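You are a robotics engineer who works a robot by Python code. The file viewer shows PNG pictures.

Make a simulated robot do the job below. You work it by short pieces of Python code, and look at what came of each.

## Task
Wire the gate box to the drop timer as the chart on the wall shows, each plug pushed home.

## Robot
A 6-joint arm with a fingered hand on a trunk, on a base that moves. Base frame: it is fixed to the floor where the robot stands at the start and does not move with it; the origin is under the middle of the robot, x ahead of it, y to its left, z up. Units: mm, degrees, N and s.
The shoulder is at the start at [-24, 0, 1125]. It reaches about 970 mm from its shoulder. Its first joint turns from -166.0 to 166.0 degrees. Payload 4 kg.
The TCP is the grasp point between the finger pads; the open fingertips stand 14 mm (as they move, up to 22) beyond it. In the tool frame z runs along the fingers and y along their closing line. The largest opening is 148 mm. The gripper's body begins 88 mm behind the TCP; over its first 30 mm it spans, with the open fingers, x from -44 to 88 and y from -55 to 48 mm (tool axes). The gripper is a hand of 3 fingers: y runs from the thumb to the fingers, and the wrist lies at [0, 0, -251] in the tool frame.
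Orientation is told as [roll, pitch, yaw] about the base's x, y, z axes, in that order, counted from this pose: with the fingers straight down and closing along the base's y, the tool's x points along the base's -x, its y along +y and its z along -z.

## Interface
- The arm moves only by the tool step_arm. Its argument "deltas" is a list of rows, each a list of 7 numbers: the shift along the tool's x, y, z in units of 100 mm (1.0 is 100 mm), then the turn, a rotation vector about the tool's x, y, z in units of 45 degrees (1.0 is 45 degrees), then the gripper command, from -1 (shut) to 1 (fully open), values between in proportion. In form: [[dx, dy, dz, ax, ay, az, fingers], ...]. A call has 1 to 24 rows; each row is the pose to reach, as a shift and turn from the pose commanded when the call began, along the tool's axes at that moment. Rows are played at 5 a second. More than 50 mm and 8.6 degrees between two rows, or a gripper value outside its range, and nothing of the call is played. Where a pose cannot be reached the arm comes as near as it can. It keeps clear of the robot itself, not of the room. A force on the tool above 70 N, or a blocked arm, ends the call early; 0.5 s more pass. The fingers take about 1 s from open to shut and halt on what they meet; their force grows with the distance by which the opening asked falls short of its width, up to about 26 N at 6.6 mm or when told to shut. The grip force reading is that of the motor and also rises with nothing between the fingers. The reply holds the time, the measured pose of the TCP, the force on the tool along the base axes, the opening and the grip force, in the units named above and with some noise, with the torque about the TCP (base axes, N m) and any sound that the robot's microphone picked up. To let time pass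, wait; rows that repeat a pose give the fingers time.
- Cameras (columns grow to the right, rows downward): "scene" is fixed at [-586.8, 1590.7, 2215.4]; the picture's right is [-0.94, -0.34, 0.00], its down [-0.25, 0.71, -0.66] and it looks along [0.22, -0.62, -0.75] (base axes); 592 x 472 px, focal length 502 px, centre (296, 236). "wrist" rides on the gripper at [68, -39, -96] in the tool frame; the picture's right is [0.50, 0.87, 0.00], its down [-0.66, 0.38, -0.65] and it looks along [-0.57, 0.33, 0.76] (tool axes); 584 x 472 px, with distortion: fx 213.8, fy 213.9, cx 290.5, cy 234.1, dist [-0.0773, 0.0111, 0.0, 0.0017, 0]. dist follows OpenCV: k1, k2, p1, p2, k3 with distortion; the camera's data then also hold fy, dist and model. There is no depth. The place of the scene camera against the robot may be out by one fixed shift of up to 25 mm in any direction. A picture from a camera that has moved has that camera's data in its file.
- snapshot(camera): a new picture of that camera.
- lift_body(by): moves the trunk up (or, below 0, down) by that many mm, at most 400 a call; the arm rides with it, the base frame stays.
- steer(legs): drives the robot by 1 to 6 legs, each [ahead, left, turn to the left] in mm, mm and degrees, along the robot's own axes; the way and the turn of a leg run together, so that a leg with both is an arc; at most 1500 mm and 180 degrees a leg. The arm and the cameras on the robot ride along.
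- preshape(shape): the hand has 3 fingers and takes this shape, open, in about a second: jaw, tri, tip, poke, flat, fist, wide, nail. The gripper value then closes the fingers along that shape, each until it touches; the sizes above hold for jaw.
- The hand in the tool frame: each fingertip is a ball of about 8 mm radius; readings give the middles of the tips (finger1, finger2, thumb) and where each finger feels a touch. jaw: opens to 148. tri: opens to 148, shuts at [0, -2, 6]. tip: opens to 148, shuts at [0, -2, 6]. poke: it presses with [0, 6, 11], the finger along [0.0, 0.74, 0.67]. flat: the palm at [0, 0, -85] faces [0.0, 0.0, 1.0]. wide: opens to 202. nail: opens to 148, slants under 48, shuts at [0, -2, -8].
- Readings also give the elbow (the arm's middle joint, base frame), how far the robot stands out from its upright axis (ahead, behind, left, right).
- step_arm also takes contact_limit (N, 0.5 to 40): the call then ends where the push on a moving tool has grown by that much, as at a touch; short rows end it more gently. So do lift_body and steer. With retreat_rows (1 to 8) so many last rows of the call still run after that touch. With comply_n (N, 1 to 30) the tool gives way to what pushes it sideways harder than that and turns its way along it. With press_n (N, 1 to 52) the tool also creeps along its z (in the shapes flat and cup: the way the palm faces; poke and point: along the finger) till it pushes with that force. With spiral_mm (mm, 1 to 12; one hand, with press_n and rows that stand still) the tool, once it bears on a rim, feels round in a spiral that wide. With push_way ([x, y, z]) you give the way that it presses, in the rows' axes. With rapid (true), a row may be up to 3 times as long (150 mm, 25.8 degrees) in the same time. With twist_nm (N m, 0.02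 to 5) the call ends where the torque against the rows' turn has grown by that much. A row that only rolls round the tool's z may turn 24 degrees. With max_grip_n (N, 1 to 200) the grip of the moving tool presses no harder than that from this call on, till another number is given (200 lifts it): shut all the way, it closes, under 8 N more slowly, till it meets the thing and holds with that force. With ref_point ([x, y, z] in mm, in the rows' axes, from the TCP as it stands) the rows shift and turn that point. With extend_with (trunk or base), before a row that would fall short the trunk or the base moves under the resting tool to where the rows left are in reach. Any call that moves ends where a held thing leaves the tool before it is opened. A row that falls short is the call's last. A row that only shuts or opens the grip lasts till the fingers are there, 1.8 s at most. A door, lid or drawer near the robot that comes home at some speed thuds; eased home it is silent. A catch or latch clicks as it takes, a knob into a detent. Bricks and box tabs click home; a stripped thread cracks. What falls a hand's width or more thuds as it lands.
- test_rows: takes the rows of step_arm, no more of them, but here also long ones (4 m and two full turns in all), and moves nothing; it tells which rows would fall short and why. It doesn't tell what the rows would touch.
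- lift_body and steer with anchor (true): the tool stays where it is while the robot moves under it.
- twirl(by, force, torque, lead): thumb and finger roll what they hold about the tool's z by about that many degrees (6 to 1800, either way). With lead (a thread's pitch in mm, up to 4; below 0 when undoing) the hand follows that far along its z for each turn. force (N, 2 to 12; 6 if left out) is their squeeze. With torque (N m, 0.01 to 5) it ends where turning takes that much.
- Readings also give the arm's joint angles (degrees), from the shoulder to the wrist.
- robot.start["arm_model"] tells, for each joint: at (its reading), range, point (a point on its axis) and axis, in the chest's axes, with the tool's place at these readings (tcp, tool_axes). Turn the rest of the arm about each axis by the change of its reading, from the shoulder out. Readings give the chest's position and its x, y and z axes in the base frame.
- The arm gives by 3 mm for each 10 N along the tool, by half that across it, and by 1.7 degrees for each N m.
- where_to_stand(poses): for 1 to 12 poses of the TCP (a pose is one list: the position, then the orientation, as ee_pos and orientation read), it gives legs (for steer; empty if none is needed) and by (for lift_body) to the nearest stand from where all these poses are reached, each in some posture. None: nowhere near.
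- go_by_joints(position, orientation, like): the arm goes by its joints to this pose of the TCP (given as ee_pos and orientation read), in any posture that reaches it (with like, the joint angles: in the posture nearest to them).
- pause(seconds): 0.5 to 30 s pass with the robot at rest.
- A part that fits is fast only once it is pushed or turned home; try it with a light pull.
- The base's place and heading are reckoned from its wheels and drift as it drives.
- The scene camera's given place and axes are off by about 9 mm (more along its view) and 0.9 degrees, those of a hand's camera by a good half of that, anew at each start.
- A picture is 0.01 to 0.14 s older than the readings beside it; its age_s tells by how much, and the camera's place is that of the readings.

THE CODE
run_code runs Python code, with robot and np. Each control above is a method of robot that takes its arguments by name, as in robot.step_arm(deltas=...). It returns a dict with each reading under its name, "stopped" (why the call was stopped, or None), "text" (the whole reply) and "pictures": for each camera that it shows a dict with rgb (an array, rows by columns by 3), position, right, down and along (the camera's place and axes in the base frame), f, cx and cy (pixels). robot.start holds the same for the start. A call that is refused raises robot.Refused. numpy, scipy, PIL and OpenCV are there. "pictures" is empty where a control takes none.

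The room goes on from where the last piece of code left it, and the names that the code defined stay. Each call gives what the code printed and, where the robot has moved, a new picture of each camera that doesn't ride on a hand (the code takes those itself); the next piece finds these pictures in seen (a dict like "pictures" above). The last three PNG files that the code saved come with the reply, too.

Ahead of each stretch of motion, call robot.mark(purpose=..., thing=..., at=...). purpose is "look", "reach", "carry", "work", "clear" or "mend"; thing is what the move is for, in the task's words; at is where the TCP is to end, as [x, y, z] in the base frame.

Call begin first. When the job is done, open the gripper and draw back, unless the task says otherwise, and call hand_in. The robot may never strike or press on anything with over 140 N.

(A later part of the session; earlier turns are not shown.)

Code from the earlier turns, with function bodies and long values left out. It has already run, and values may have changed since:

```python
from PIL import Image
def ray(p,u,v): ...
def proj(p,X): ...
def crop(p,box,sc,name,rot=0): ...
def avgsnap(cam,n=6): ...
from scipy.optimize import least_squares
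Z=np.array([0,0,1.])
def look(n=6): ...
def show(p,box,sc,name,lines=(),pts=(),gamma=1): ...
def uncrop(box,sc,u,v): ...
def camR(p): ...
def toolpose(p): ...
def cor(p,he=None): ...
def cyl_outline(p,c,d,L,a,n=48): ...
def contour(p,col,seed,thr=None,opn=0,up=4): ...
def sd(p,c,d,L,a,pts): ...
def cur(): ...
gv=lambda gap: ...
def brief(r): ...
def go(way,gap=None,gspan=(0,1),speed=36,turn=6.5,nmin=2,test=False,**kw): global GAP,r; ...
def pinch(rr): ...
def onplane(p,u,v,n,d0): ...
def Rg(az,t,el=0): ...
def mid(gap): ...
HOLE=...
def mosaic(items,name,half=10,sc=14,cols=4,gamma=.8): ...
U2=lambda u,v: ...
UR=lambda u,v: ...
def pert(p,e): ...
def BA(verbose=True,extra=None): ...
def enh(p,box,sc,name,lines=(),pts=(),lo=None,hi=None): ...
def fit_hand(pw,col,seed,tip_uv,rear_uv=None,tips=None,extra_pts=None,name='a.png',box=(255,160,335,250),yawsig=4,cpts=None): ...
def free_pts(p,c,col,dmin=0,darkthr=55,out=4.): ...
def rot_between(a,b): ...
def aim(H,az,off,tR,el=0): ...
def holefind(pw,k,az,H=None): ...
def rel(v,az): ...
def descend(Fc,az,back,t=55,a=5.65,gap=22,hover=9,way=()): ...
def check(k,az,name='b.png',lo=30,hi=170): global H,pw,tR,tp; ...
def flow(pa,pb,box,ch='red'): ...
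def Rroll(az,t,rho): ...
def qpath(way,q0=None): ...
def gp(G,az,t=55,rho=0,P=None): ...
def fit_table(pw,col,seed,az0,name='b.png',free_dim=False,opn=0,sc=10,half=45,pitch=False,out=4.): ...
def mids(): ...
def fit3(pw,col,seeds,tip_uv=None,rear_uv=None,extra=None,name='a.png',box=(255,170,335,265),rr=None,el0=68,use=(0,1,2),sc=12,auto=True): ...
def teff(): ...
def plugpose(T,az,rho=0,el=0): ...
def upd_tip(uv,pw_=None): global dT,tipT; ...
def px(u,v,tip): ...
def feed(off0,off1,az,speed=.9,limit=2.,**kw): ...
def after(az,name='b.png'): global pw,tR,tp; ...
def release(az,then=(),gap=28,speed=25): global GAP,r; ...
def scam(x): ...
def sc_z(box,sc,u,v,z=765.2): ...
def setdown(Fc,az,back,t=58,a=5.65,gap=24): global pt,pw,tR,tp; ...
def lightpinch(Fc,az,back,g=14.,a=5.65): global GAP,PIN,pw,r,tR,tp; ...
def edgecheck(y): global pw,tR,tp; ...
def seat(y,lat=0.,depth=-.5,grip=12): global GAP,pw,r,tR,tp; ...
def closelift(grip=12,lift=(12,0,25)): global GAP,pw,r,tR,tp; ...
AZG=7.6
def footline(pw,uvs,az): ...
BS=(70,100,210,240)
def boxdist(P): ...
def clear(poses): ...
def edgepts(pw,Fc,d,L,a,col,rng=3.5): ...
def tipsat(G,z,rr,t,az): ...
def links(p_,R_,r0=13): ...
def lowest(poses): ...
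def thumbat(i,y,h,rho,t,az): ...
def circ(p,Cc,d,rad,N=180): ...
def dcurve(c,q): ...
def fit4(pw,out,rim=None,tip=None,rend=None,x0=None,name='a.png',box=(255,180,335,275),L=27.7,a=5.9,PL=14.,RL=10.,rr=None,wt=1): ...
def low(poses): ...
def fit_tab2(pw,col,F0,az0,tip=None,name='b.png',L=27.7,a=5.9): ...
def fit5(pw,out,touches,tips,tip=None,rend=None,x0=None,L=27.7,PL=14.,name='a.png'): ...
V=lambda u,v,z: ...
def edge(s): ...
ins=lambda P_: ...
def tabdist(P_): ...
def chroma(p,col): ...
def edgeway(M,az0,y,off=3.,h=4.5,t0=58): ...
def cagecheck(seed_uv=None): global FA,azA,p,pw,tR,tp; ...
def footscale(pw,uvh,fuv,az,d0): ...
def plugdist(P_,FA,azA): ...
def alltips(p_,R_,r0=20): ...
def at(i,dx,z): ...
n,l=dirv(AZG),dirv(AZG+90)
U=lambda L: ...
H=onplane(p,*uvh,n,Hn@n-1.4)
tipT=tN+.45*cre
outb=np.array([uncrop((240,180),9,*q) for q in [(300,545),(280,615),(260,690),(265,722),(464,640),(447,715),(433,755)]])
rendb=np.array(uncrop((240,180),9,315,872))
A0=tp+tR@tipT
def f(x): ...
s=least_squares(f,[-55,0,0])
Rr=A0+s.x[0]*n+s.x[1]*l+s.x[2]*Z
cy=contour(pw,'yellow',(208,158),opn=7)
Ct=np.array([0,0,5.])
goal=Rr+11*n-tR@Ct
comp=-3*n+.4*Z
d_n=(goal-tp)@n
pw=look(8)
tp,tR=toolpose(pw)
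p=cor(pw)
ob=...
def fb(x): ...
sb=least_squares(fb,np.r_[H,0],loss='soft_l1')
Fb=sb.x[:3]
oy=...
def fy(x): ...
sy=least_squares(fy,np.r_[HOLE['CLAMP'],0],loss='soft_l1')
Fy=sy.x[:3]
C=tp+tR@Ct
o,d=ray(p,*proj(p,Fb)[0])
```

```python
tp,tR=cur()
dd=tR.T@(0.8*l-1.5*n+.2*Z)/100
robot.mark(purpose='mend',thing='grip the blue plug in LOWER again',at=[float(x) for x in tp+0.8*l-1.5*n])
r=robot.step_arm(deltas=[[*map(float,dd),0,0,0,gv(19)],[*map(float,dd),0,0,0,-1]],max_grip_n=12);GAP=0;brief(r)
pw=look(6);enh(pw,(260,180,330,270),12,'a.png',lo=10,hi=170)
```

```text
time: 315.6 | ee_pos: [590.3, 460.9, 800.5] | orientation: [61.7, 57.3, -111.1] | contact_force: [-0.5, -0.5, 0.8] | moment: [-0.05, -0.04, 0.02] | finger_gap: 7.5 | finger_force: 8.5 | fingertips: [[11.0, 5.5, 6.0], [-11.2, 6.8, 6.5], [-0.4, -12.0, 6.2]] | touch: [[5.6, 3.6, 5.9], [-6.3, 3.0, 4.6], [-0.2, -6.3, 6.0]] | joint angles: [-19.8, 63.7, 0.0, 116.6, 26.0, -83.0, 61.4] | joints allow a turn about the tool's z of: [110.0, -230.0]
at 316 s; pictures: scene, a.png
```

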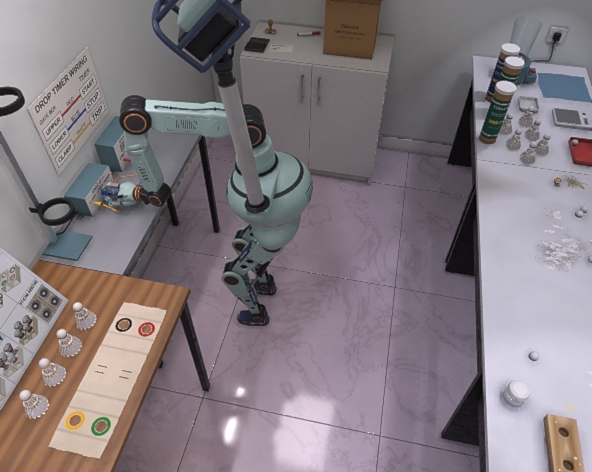

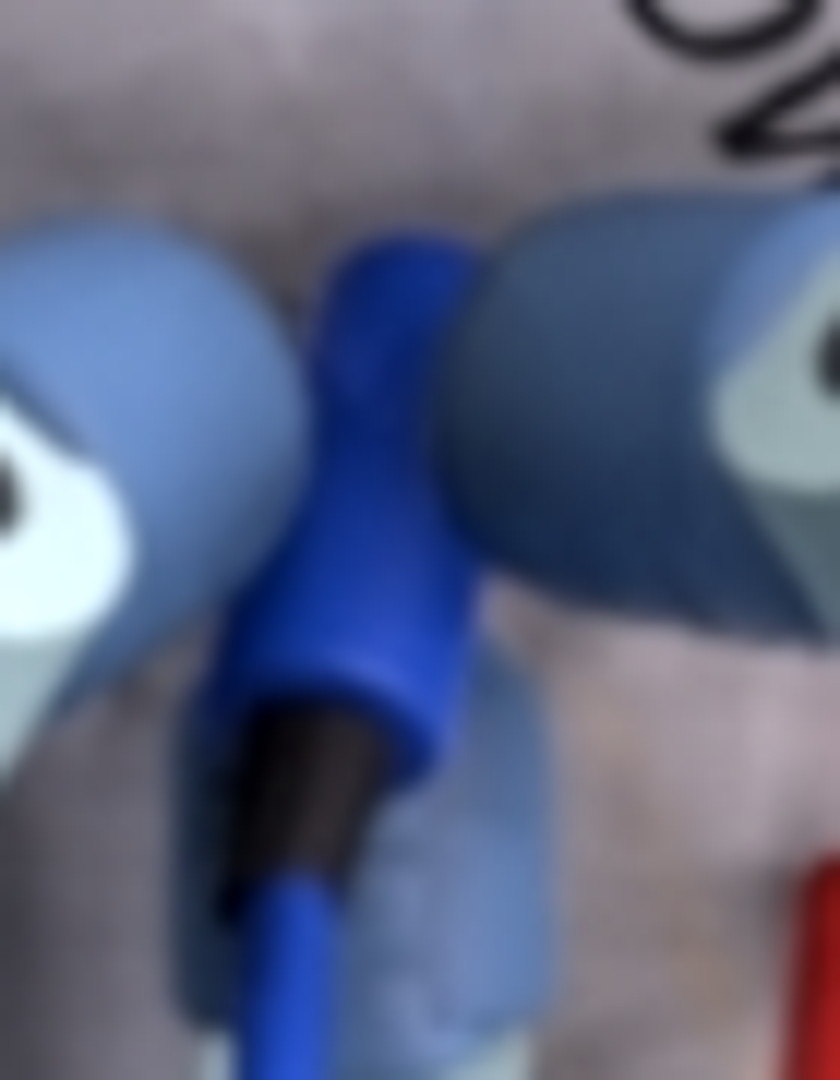

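```python
tp,tR=cur(); tp0=tp.copy(); fw=list(map(float,tR.T@n))
robot.mark(purpose='work',thing='press blue plug home in LOWER',at=[float(x) for x in tp+3*n])
r=robot.step_arm(deltas=[[0,0,0,0,0,0,-1]]*9,press_n=17,push_way=fw,max_grip_n=22); brief(r)
pw=look(8);tp,tR=toolpose(pw);print(rel(tp-tp0,AZG));enh(pw,(260,180,330,270),12,'a.png',lo=10,hi=170)
```

```text
time: 317.6 | ee_pos: [594.7, 461.0, 801.3] | orientation: [61.6, 57.0, -111.3] | contact_force: [-18.3, -0.9, 2.7] | mean force: [-13.62, -0.18, 3.04] | moment: [-0.01, 0.0, 0.0] | finger_gap: 7.5 | finger_force: 21.5 | fingertips: [[9.5, 5.5, 4.5], [-10.9, 6.0, 4.8], [-0.1, -10.1, 5.3]] | touch: [[4.1, 3.7, 6.8], [-6.1, 4.9, 3.8], [-0.6, -5.3, 5.5]] | joint angles: [-19.6, 63.6, 0.0, 115.8, 25.8, -81.9, 60.9] | joints allow a turn about the tool's z of: [110.0, -230.0] | heard: snap
[3.25 0.25 0.27]
at 318 s; pictures: scene, a.png
```

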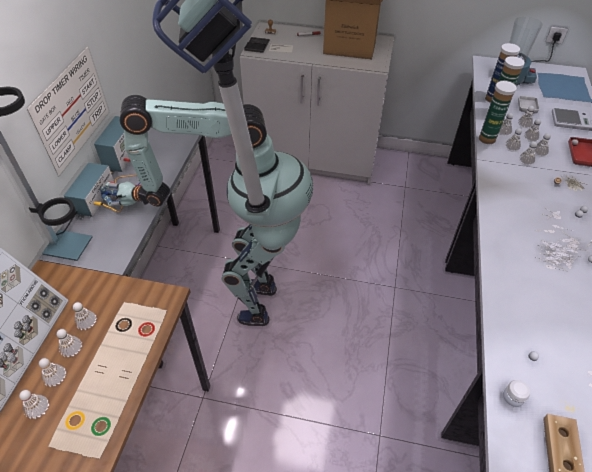

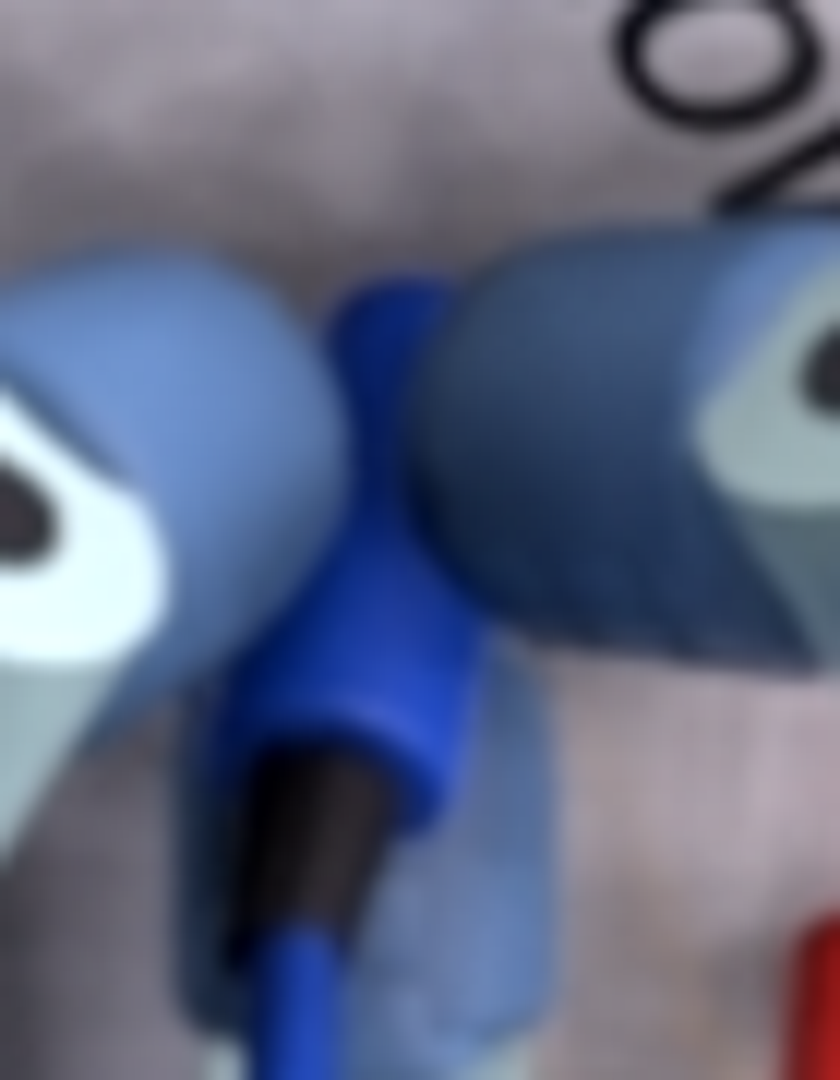

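```python
pwh=pw
robot.mark(purpose='work',thing='check blue plug in LOWER with a light pull',at=[float(x) for x in tp-1.5*n])
r=robot.step_arm(deltas=[[0,0,0,0,0,0,-1]]*6,press_n=3,push_way=[-x for x in fw]); brief(r)
pw=look(8);tp,tR=toolpose(pw);print(rel(tp-tp0,AZG));enh(pw,(260,180,330,270),12,'a.png',lo=10,hi=170)
```

```text
time: 319.0 | ee_pos: [591.7, 461.3, 800.5] | orientation: [61.9, 57.3, -110.8] | contact_force: [4.0, 2.3, 0.4] | mean force: [1.42, 1.45, 2.05] | moment: [0.02, -0.02, 0.03] | finger_gap: 6.9 | finger_force: 21.8 | fingertips: [[10.4, 5.7, 4.8], [-10.9, 6.0, 4.8], [0.9, -10.4, 5.5]] | touch: [[6.5, 3.7, 7.8], [-6.2, 4.1, 3.3], [-1.6, -5.2, 5.1]] | joint angles: [-19.7, 63.7, 0.0, 116.3, 25.8, -82.9, 61.3] | joints allow a turn about the tool's z of: [110.0, -230.0]
[1.31 1.61 1.22]
at 319 s; pictures: scene, a.png
```

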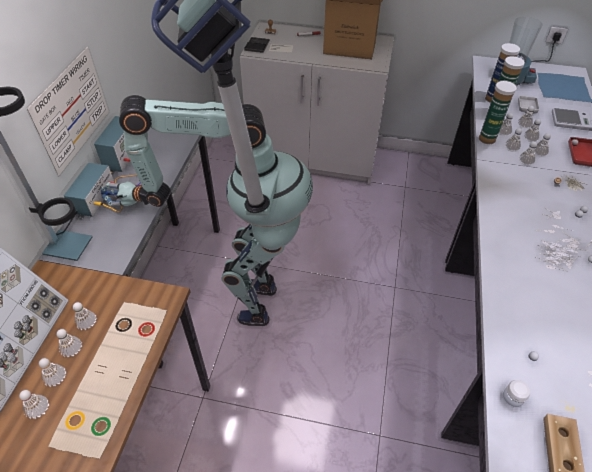

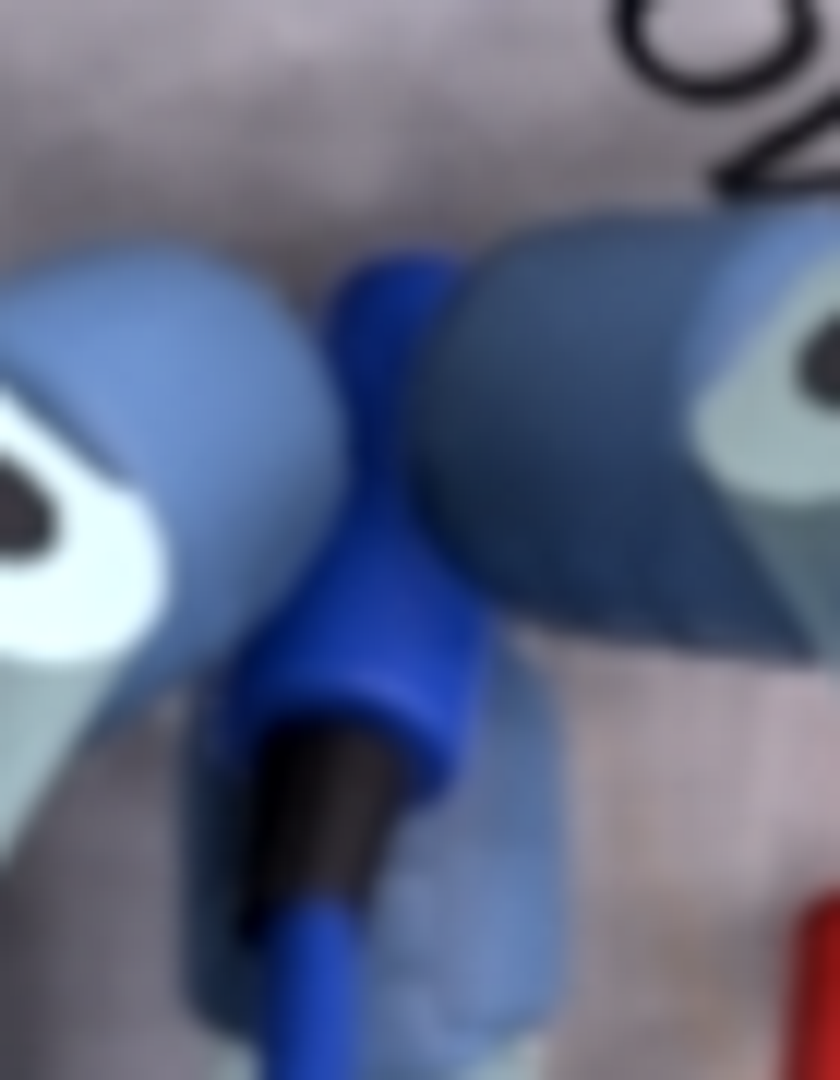

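```python
end=tp-100*n+140*Z
robot.mark(purpose='clear',thing='blue plug in LOWER',at=[float(x) for x in end])
r=robot.step_arm(deltas=[[0,0,0,0,0,0,gv(24)]],max_grip_n=7);GAP=24
tp,tR=cur()
go([(tp-4*n+6*Z,tR),(tp-13*n+34*Z,tR),(tp-40*n+85*Z,tR),(end,tR)],gap=148,gspan=(.42,1),speed=22)
pw=look(10);show(pw,(0,0,584,472),2,'a.png',gamma=.8)
sc=avgsnap('scene');crop(sc,BS,7,'c.png')
```

```text
time: 323.2 | ee_pos: [492.9, 445.7, 941.6] | orientation: [61.9, 57.3, -110.9] | contact_force: [0.0, -1.0, 1.2] | moment: [0.0, 0.01, 0.0] | finger_gap: 137.9 | finger_force: 0.0 | fingertips: [[69.7, 40.5, 6.3], [-70.2, 40.4, 6.3], [-0.1, -80.7, 5.9]] | joint angles: [-28.2, 40.5, 0.0, 143.8, 34.1, -86.4, 63.8] | joints allow a turn about the tool's z of: [100.0, -230.0]
at 323 s; pictures: scene, a.png, c.png
```

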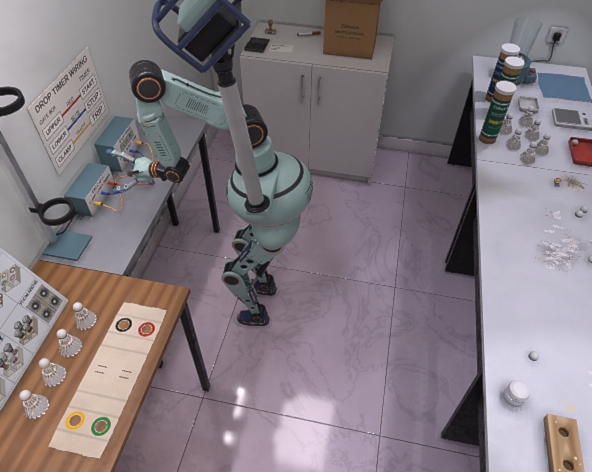

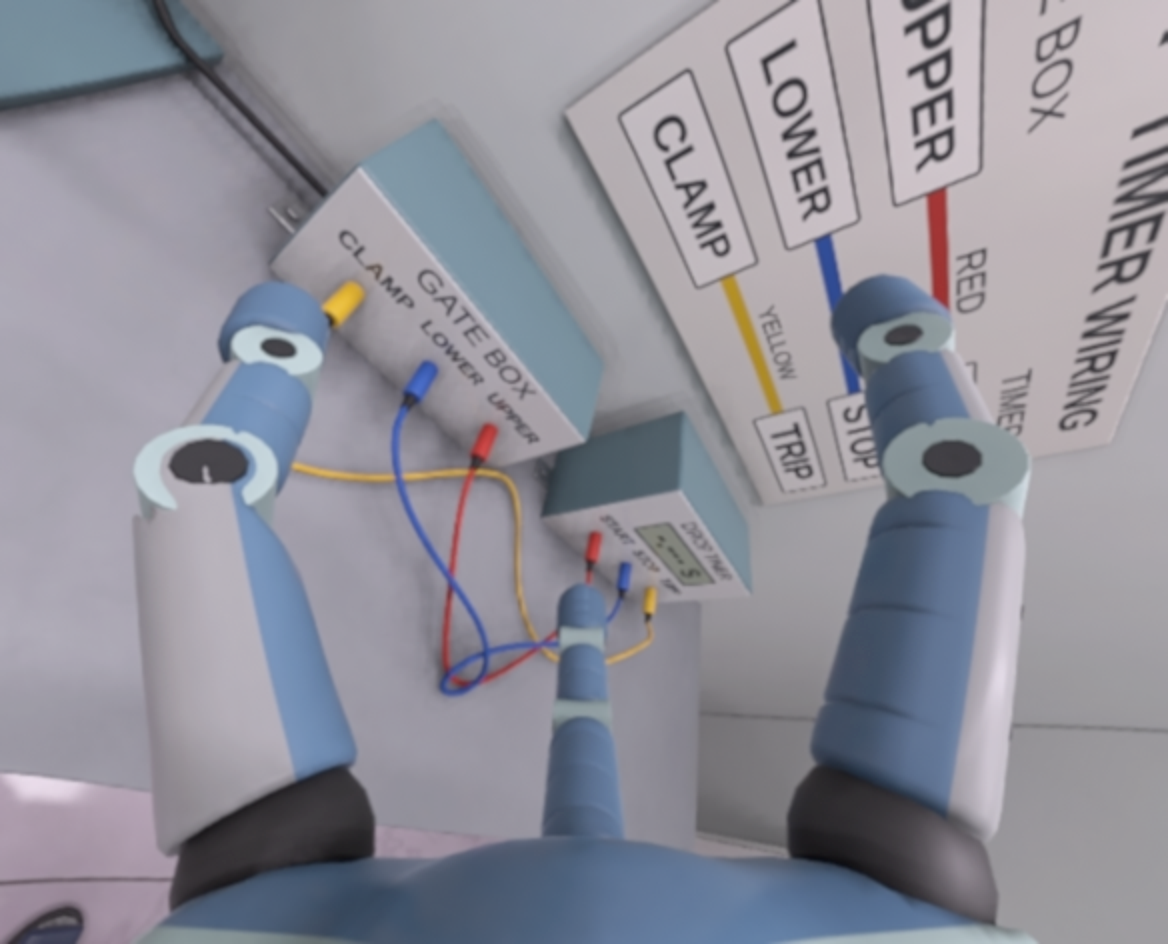

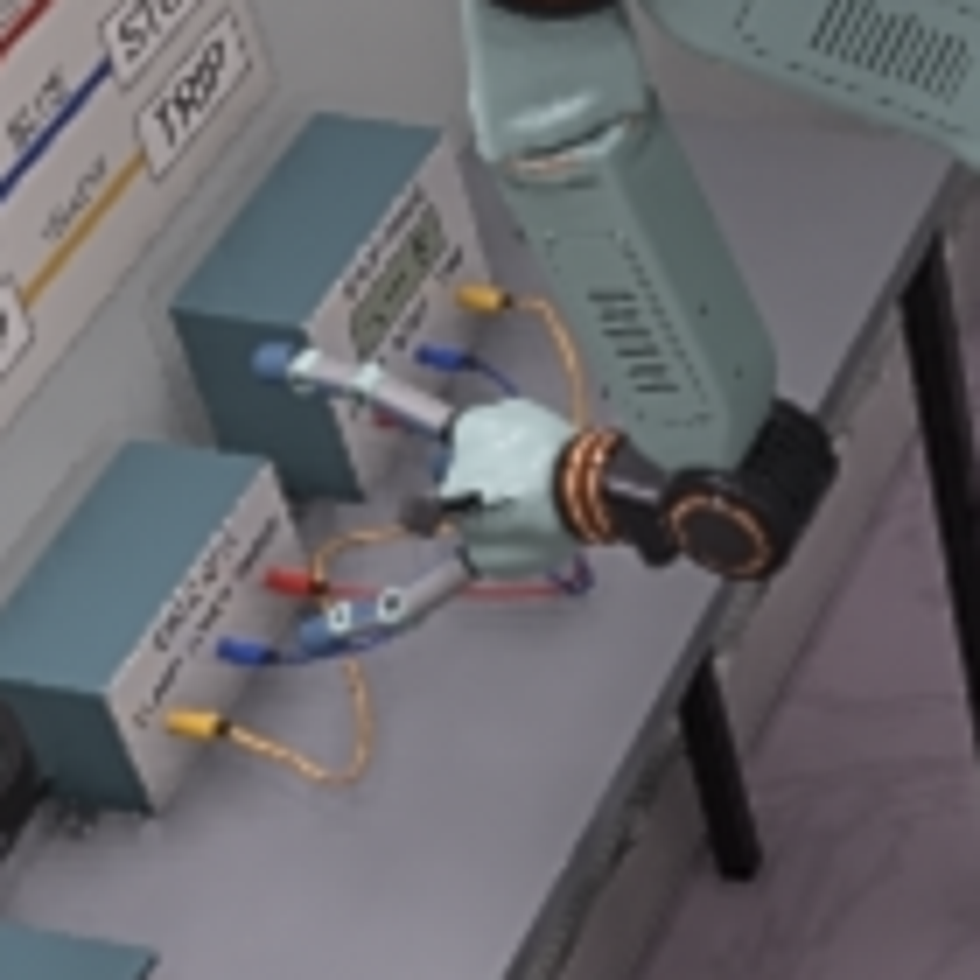

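```python
show(pw,(150,110,280,245),8,'a.png',gamma=.85)
show(pw,(270,240,380,330),10,'b.png',gamma=.85)
s0=robot.start['pictures']['scene']['rgb'];s1=sc['rgb']
a=np.concatenate([s0[90:280,0:220],s1[90:280,0:220]],1)
Image.fromarray(a).resize((a.shape[1]*4,a.shape[0]*4),Image.BICUBIC).save('c.png')
```

```text
at 323 s; pictures: a.png, b.png, c.png
```

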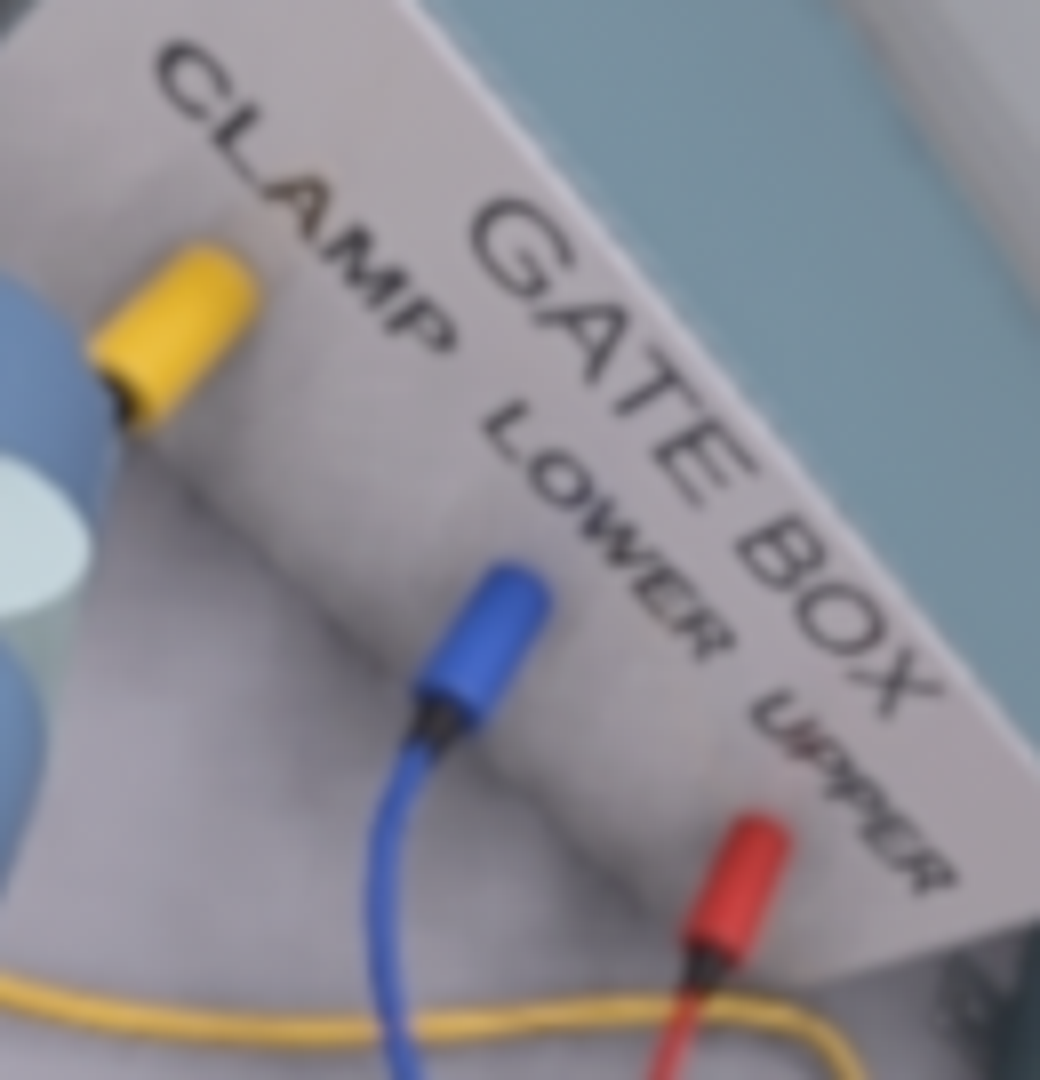

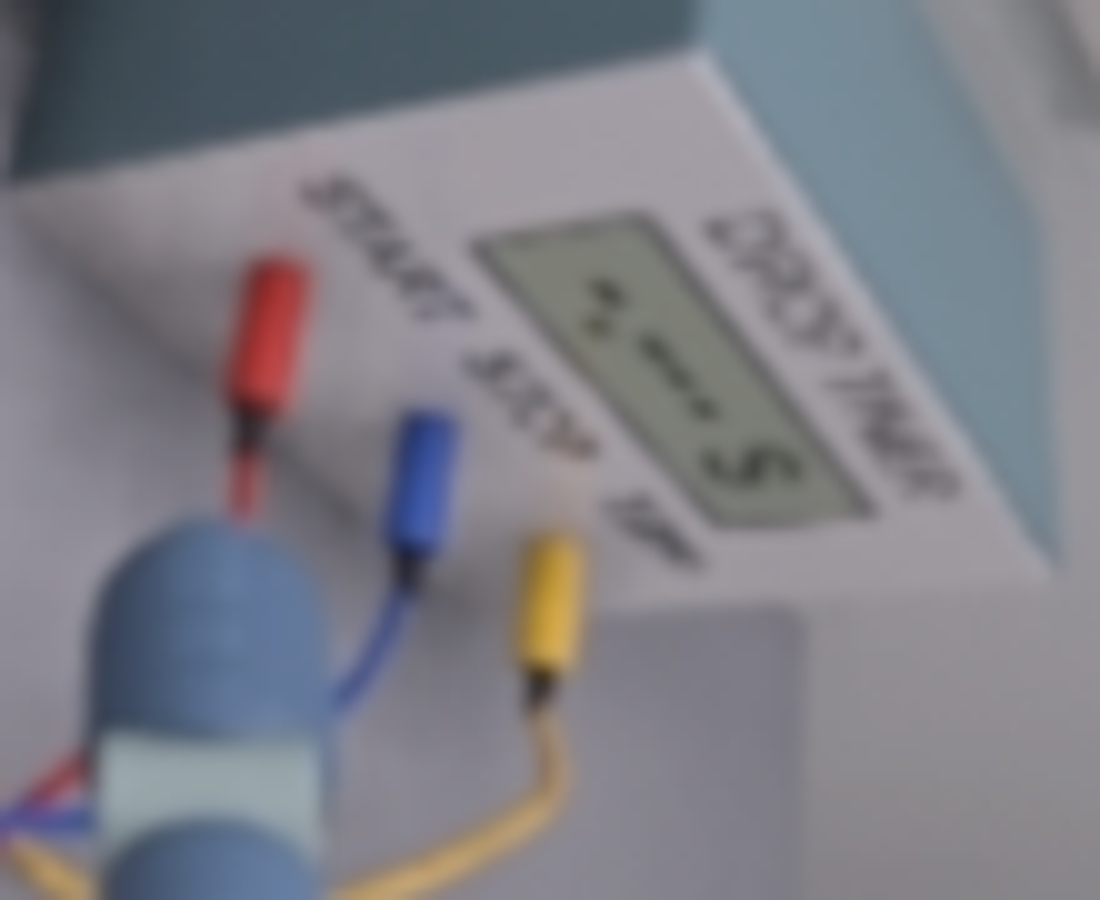

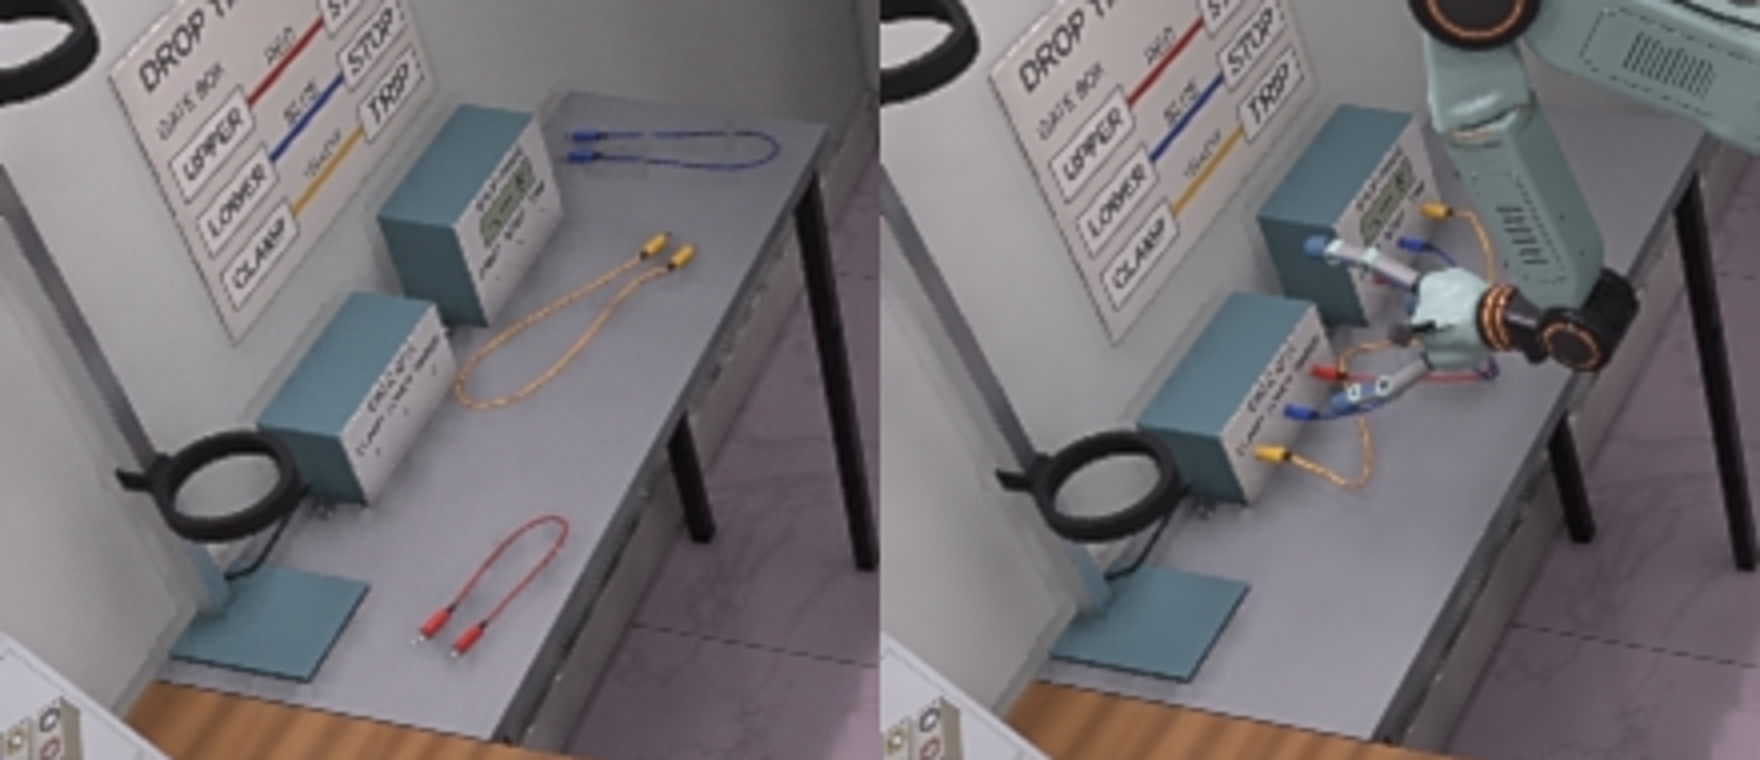

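Request:
hand_in()

```text
Handed in.
```

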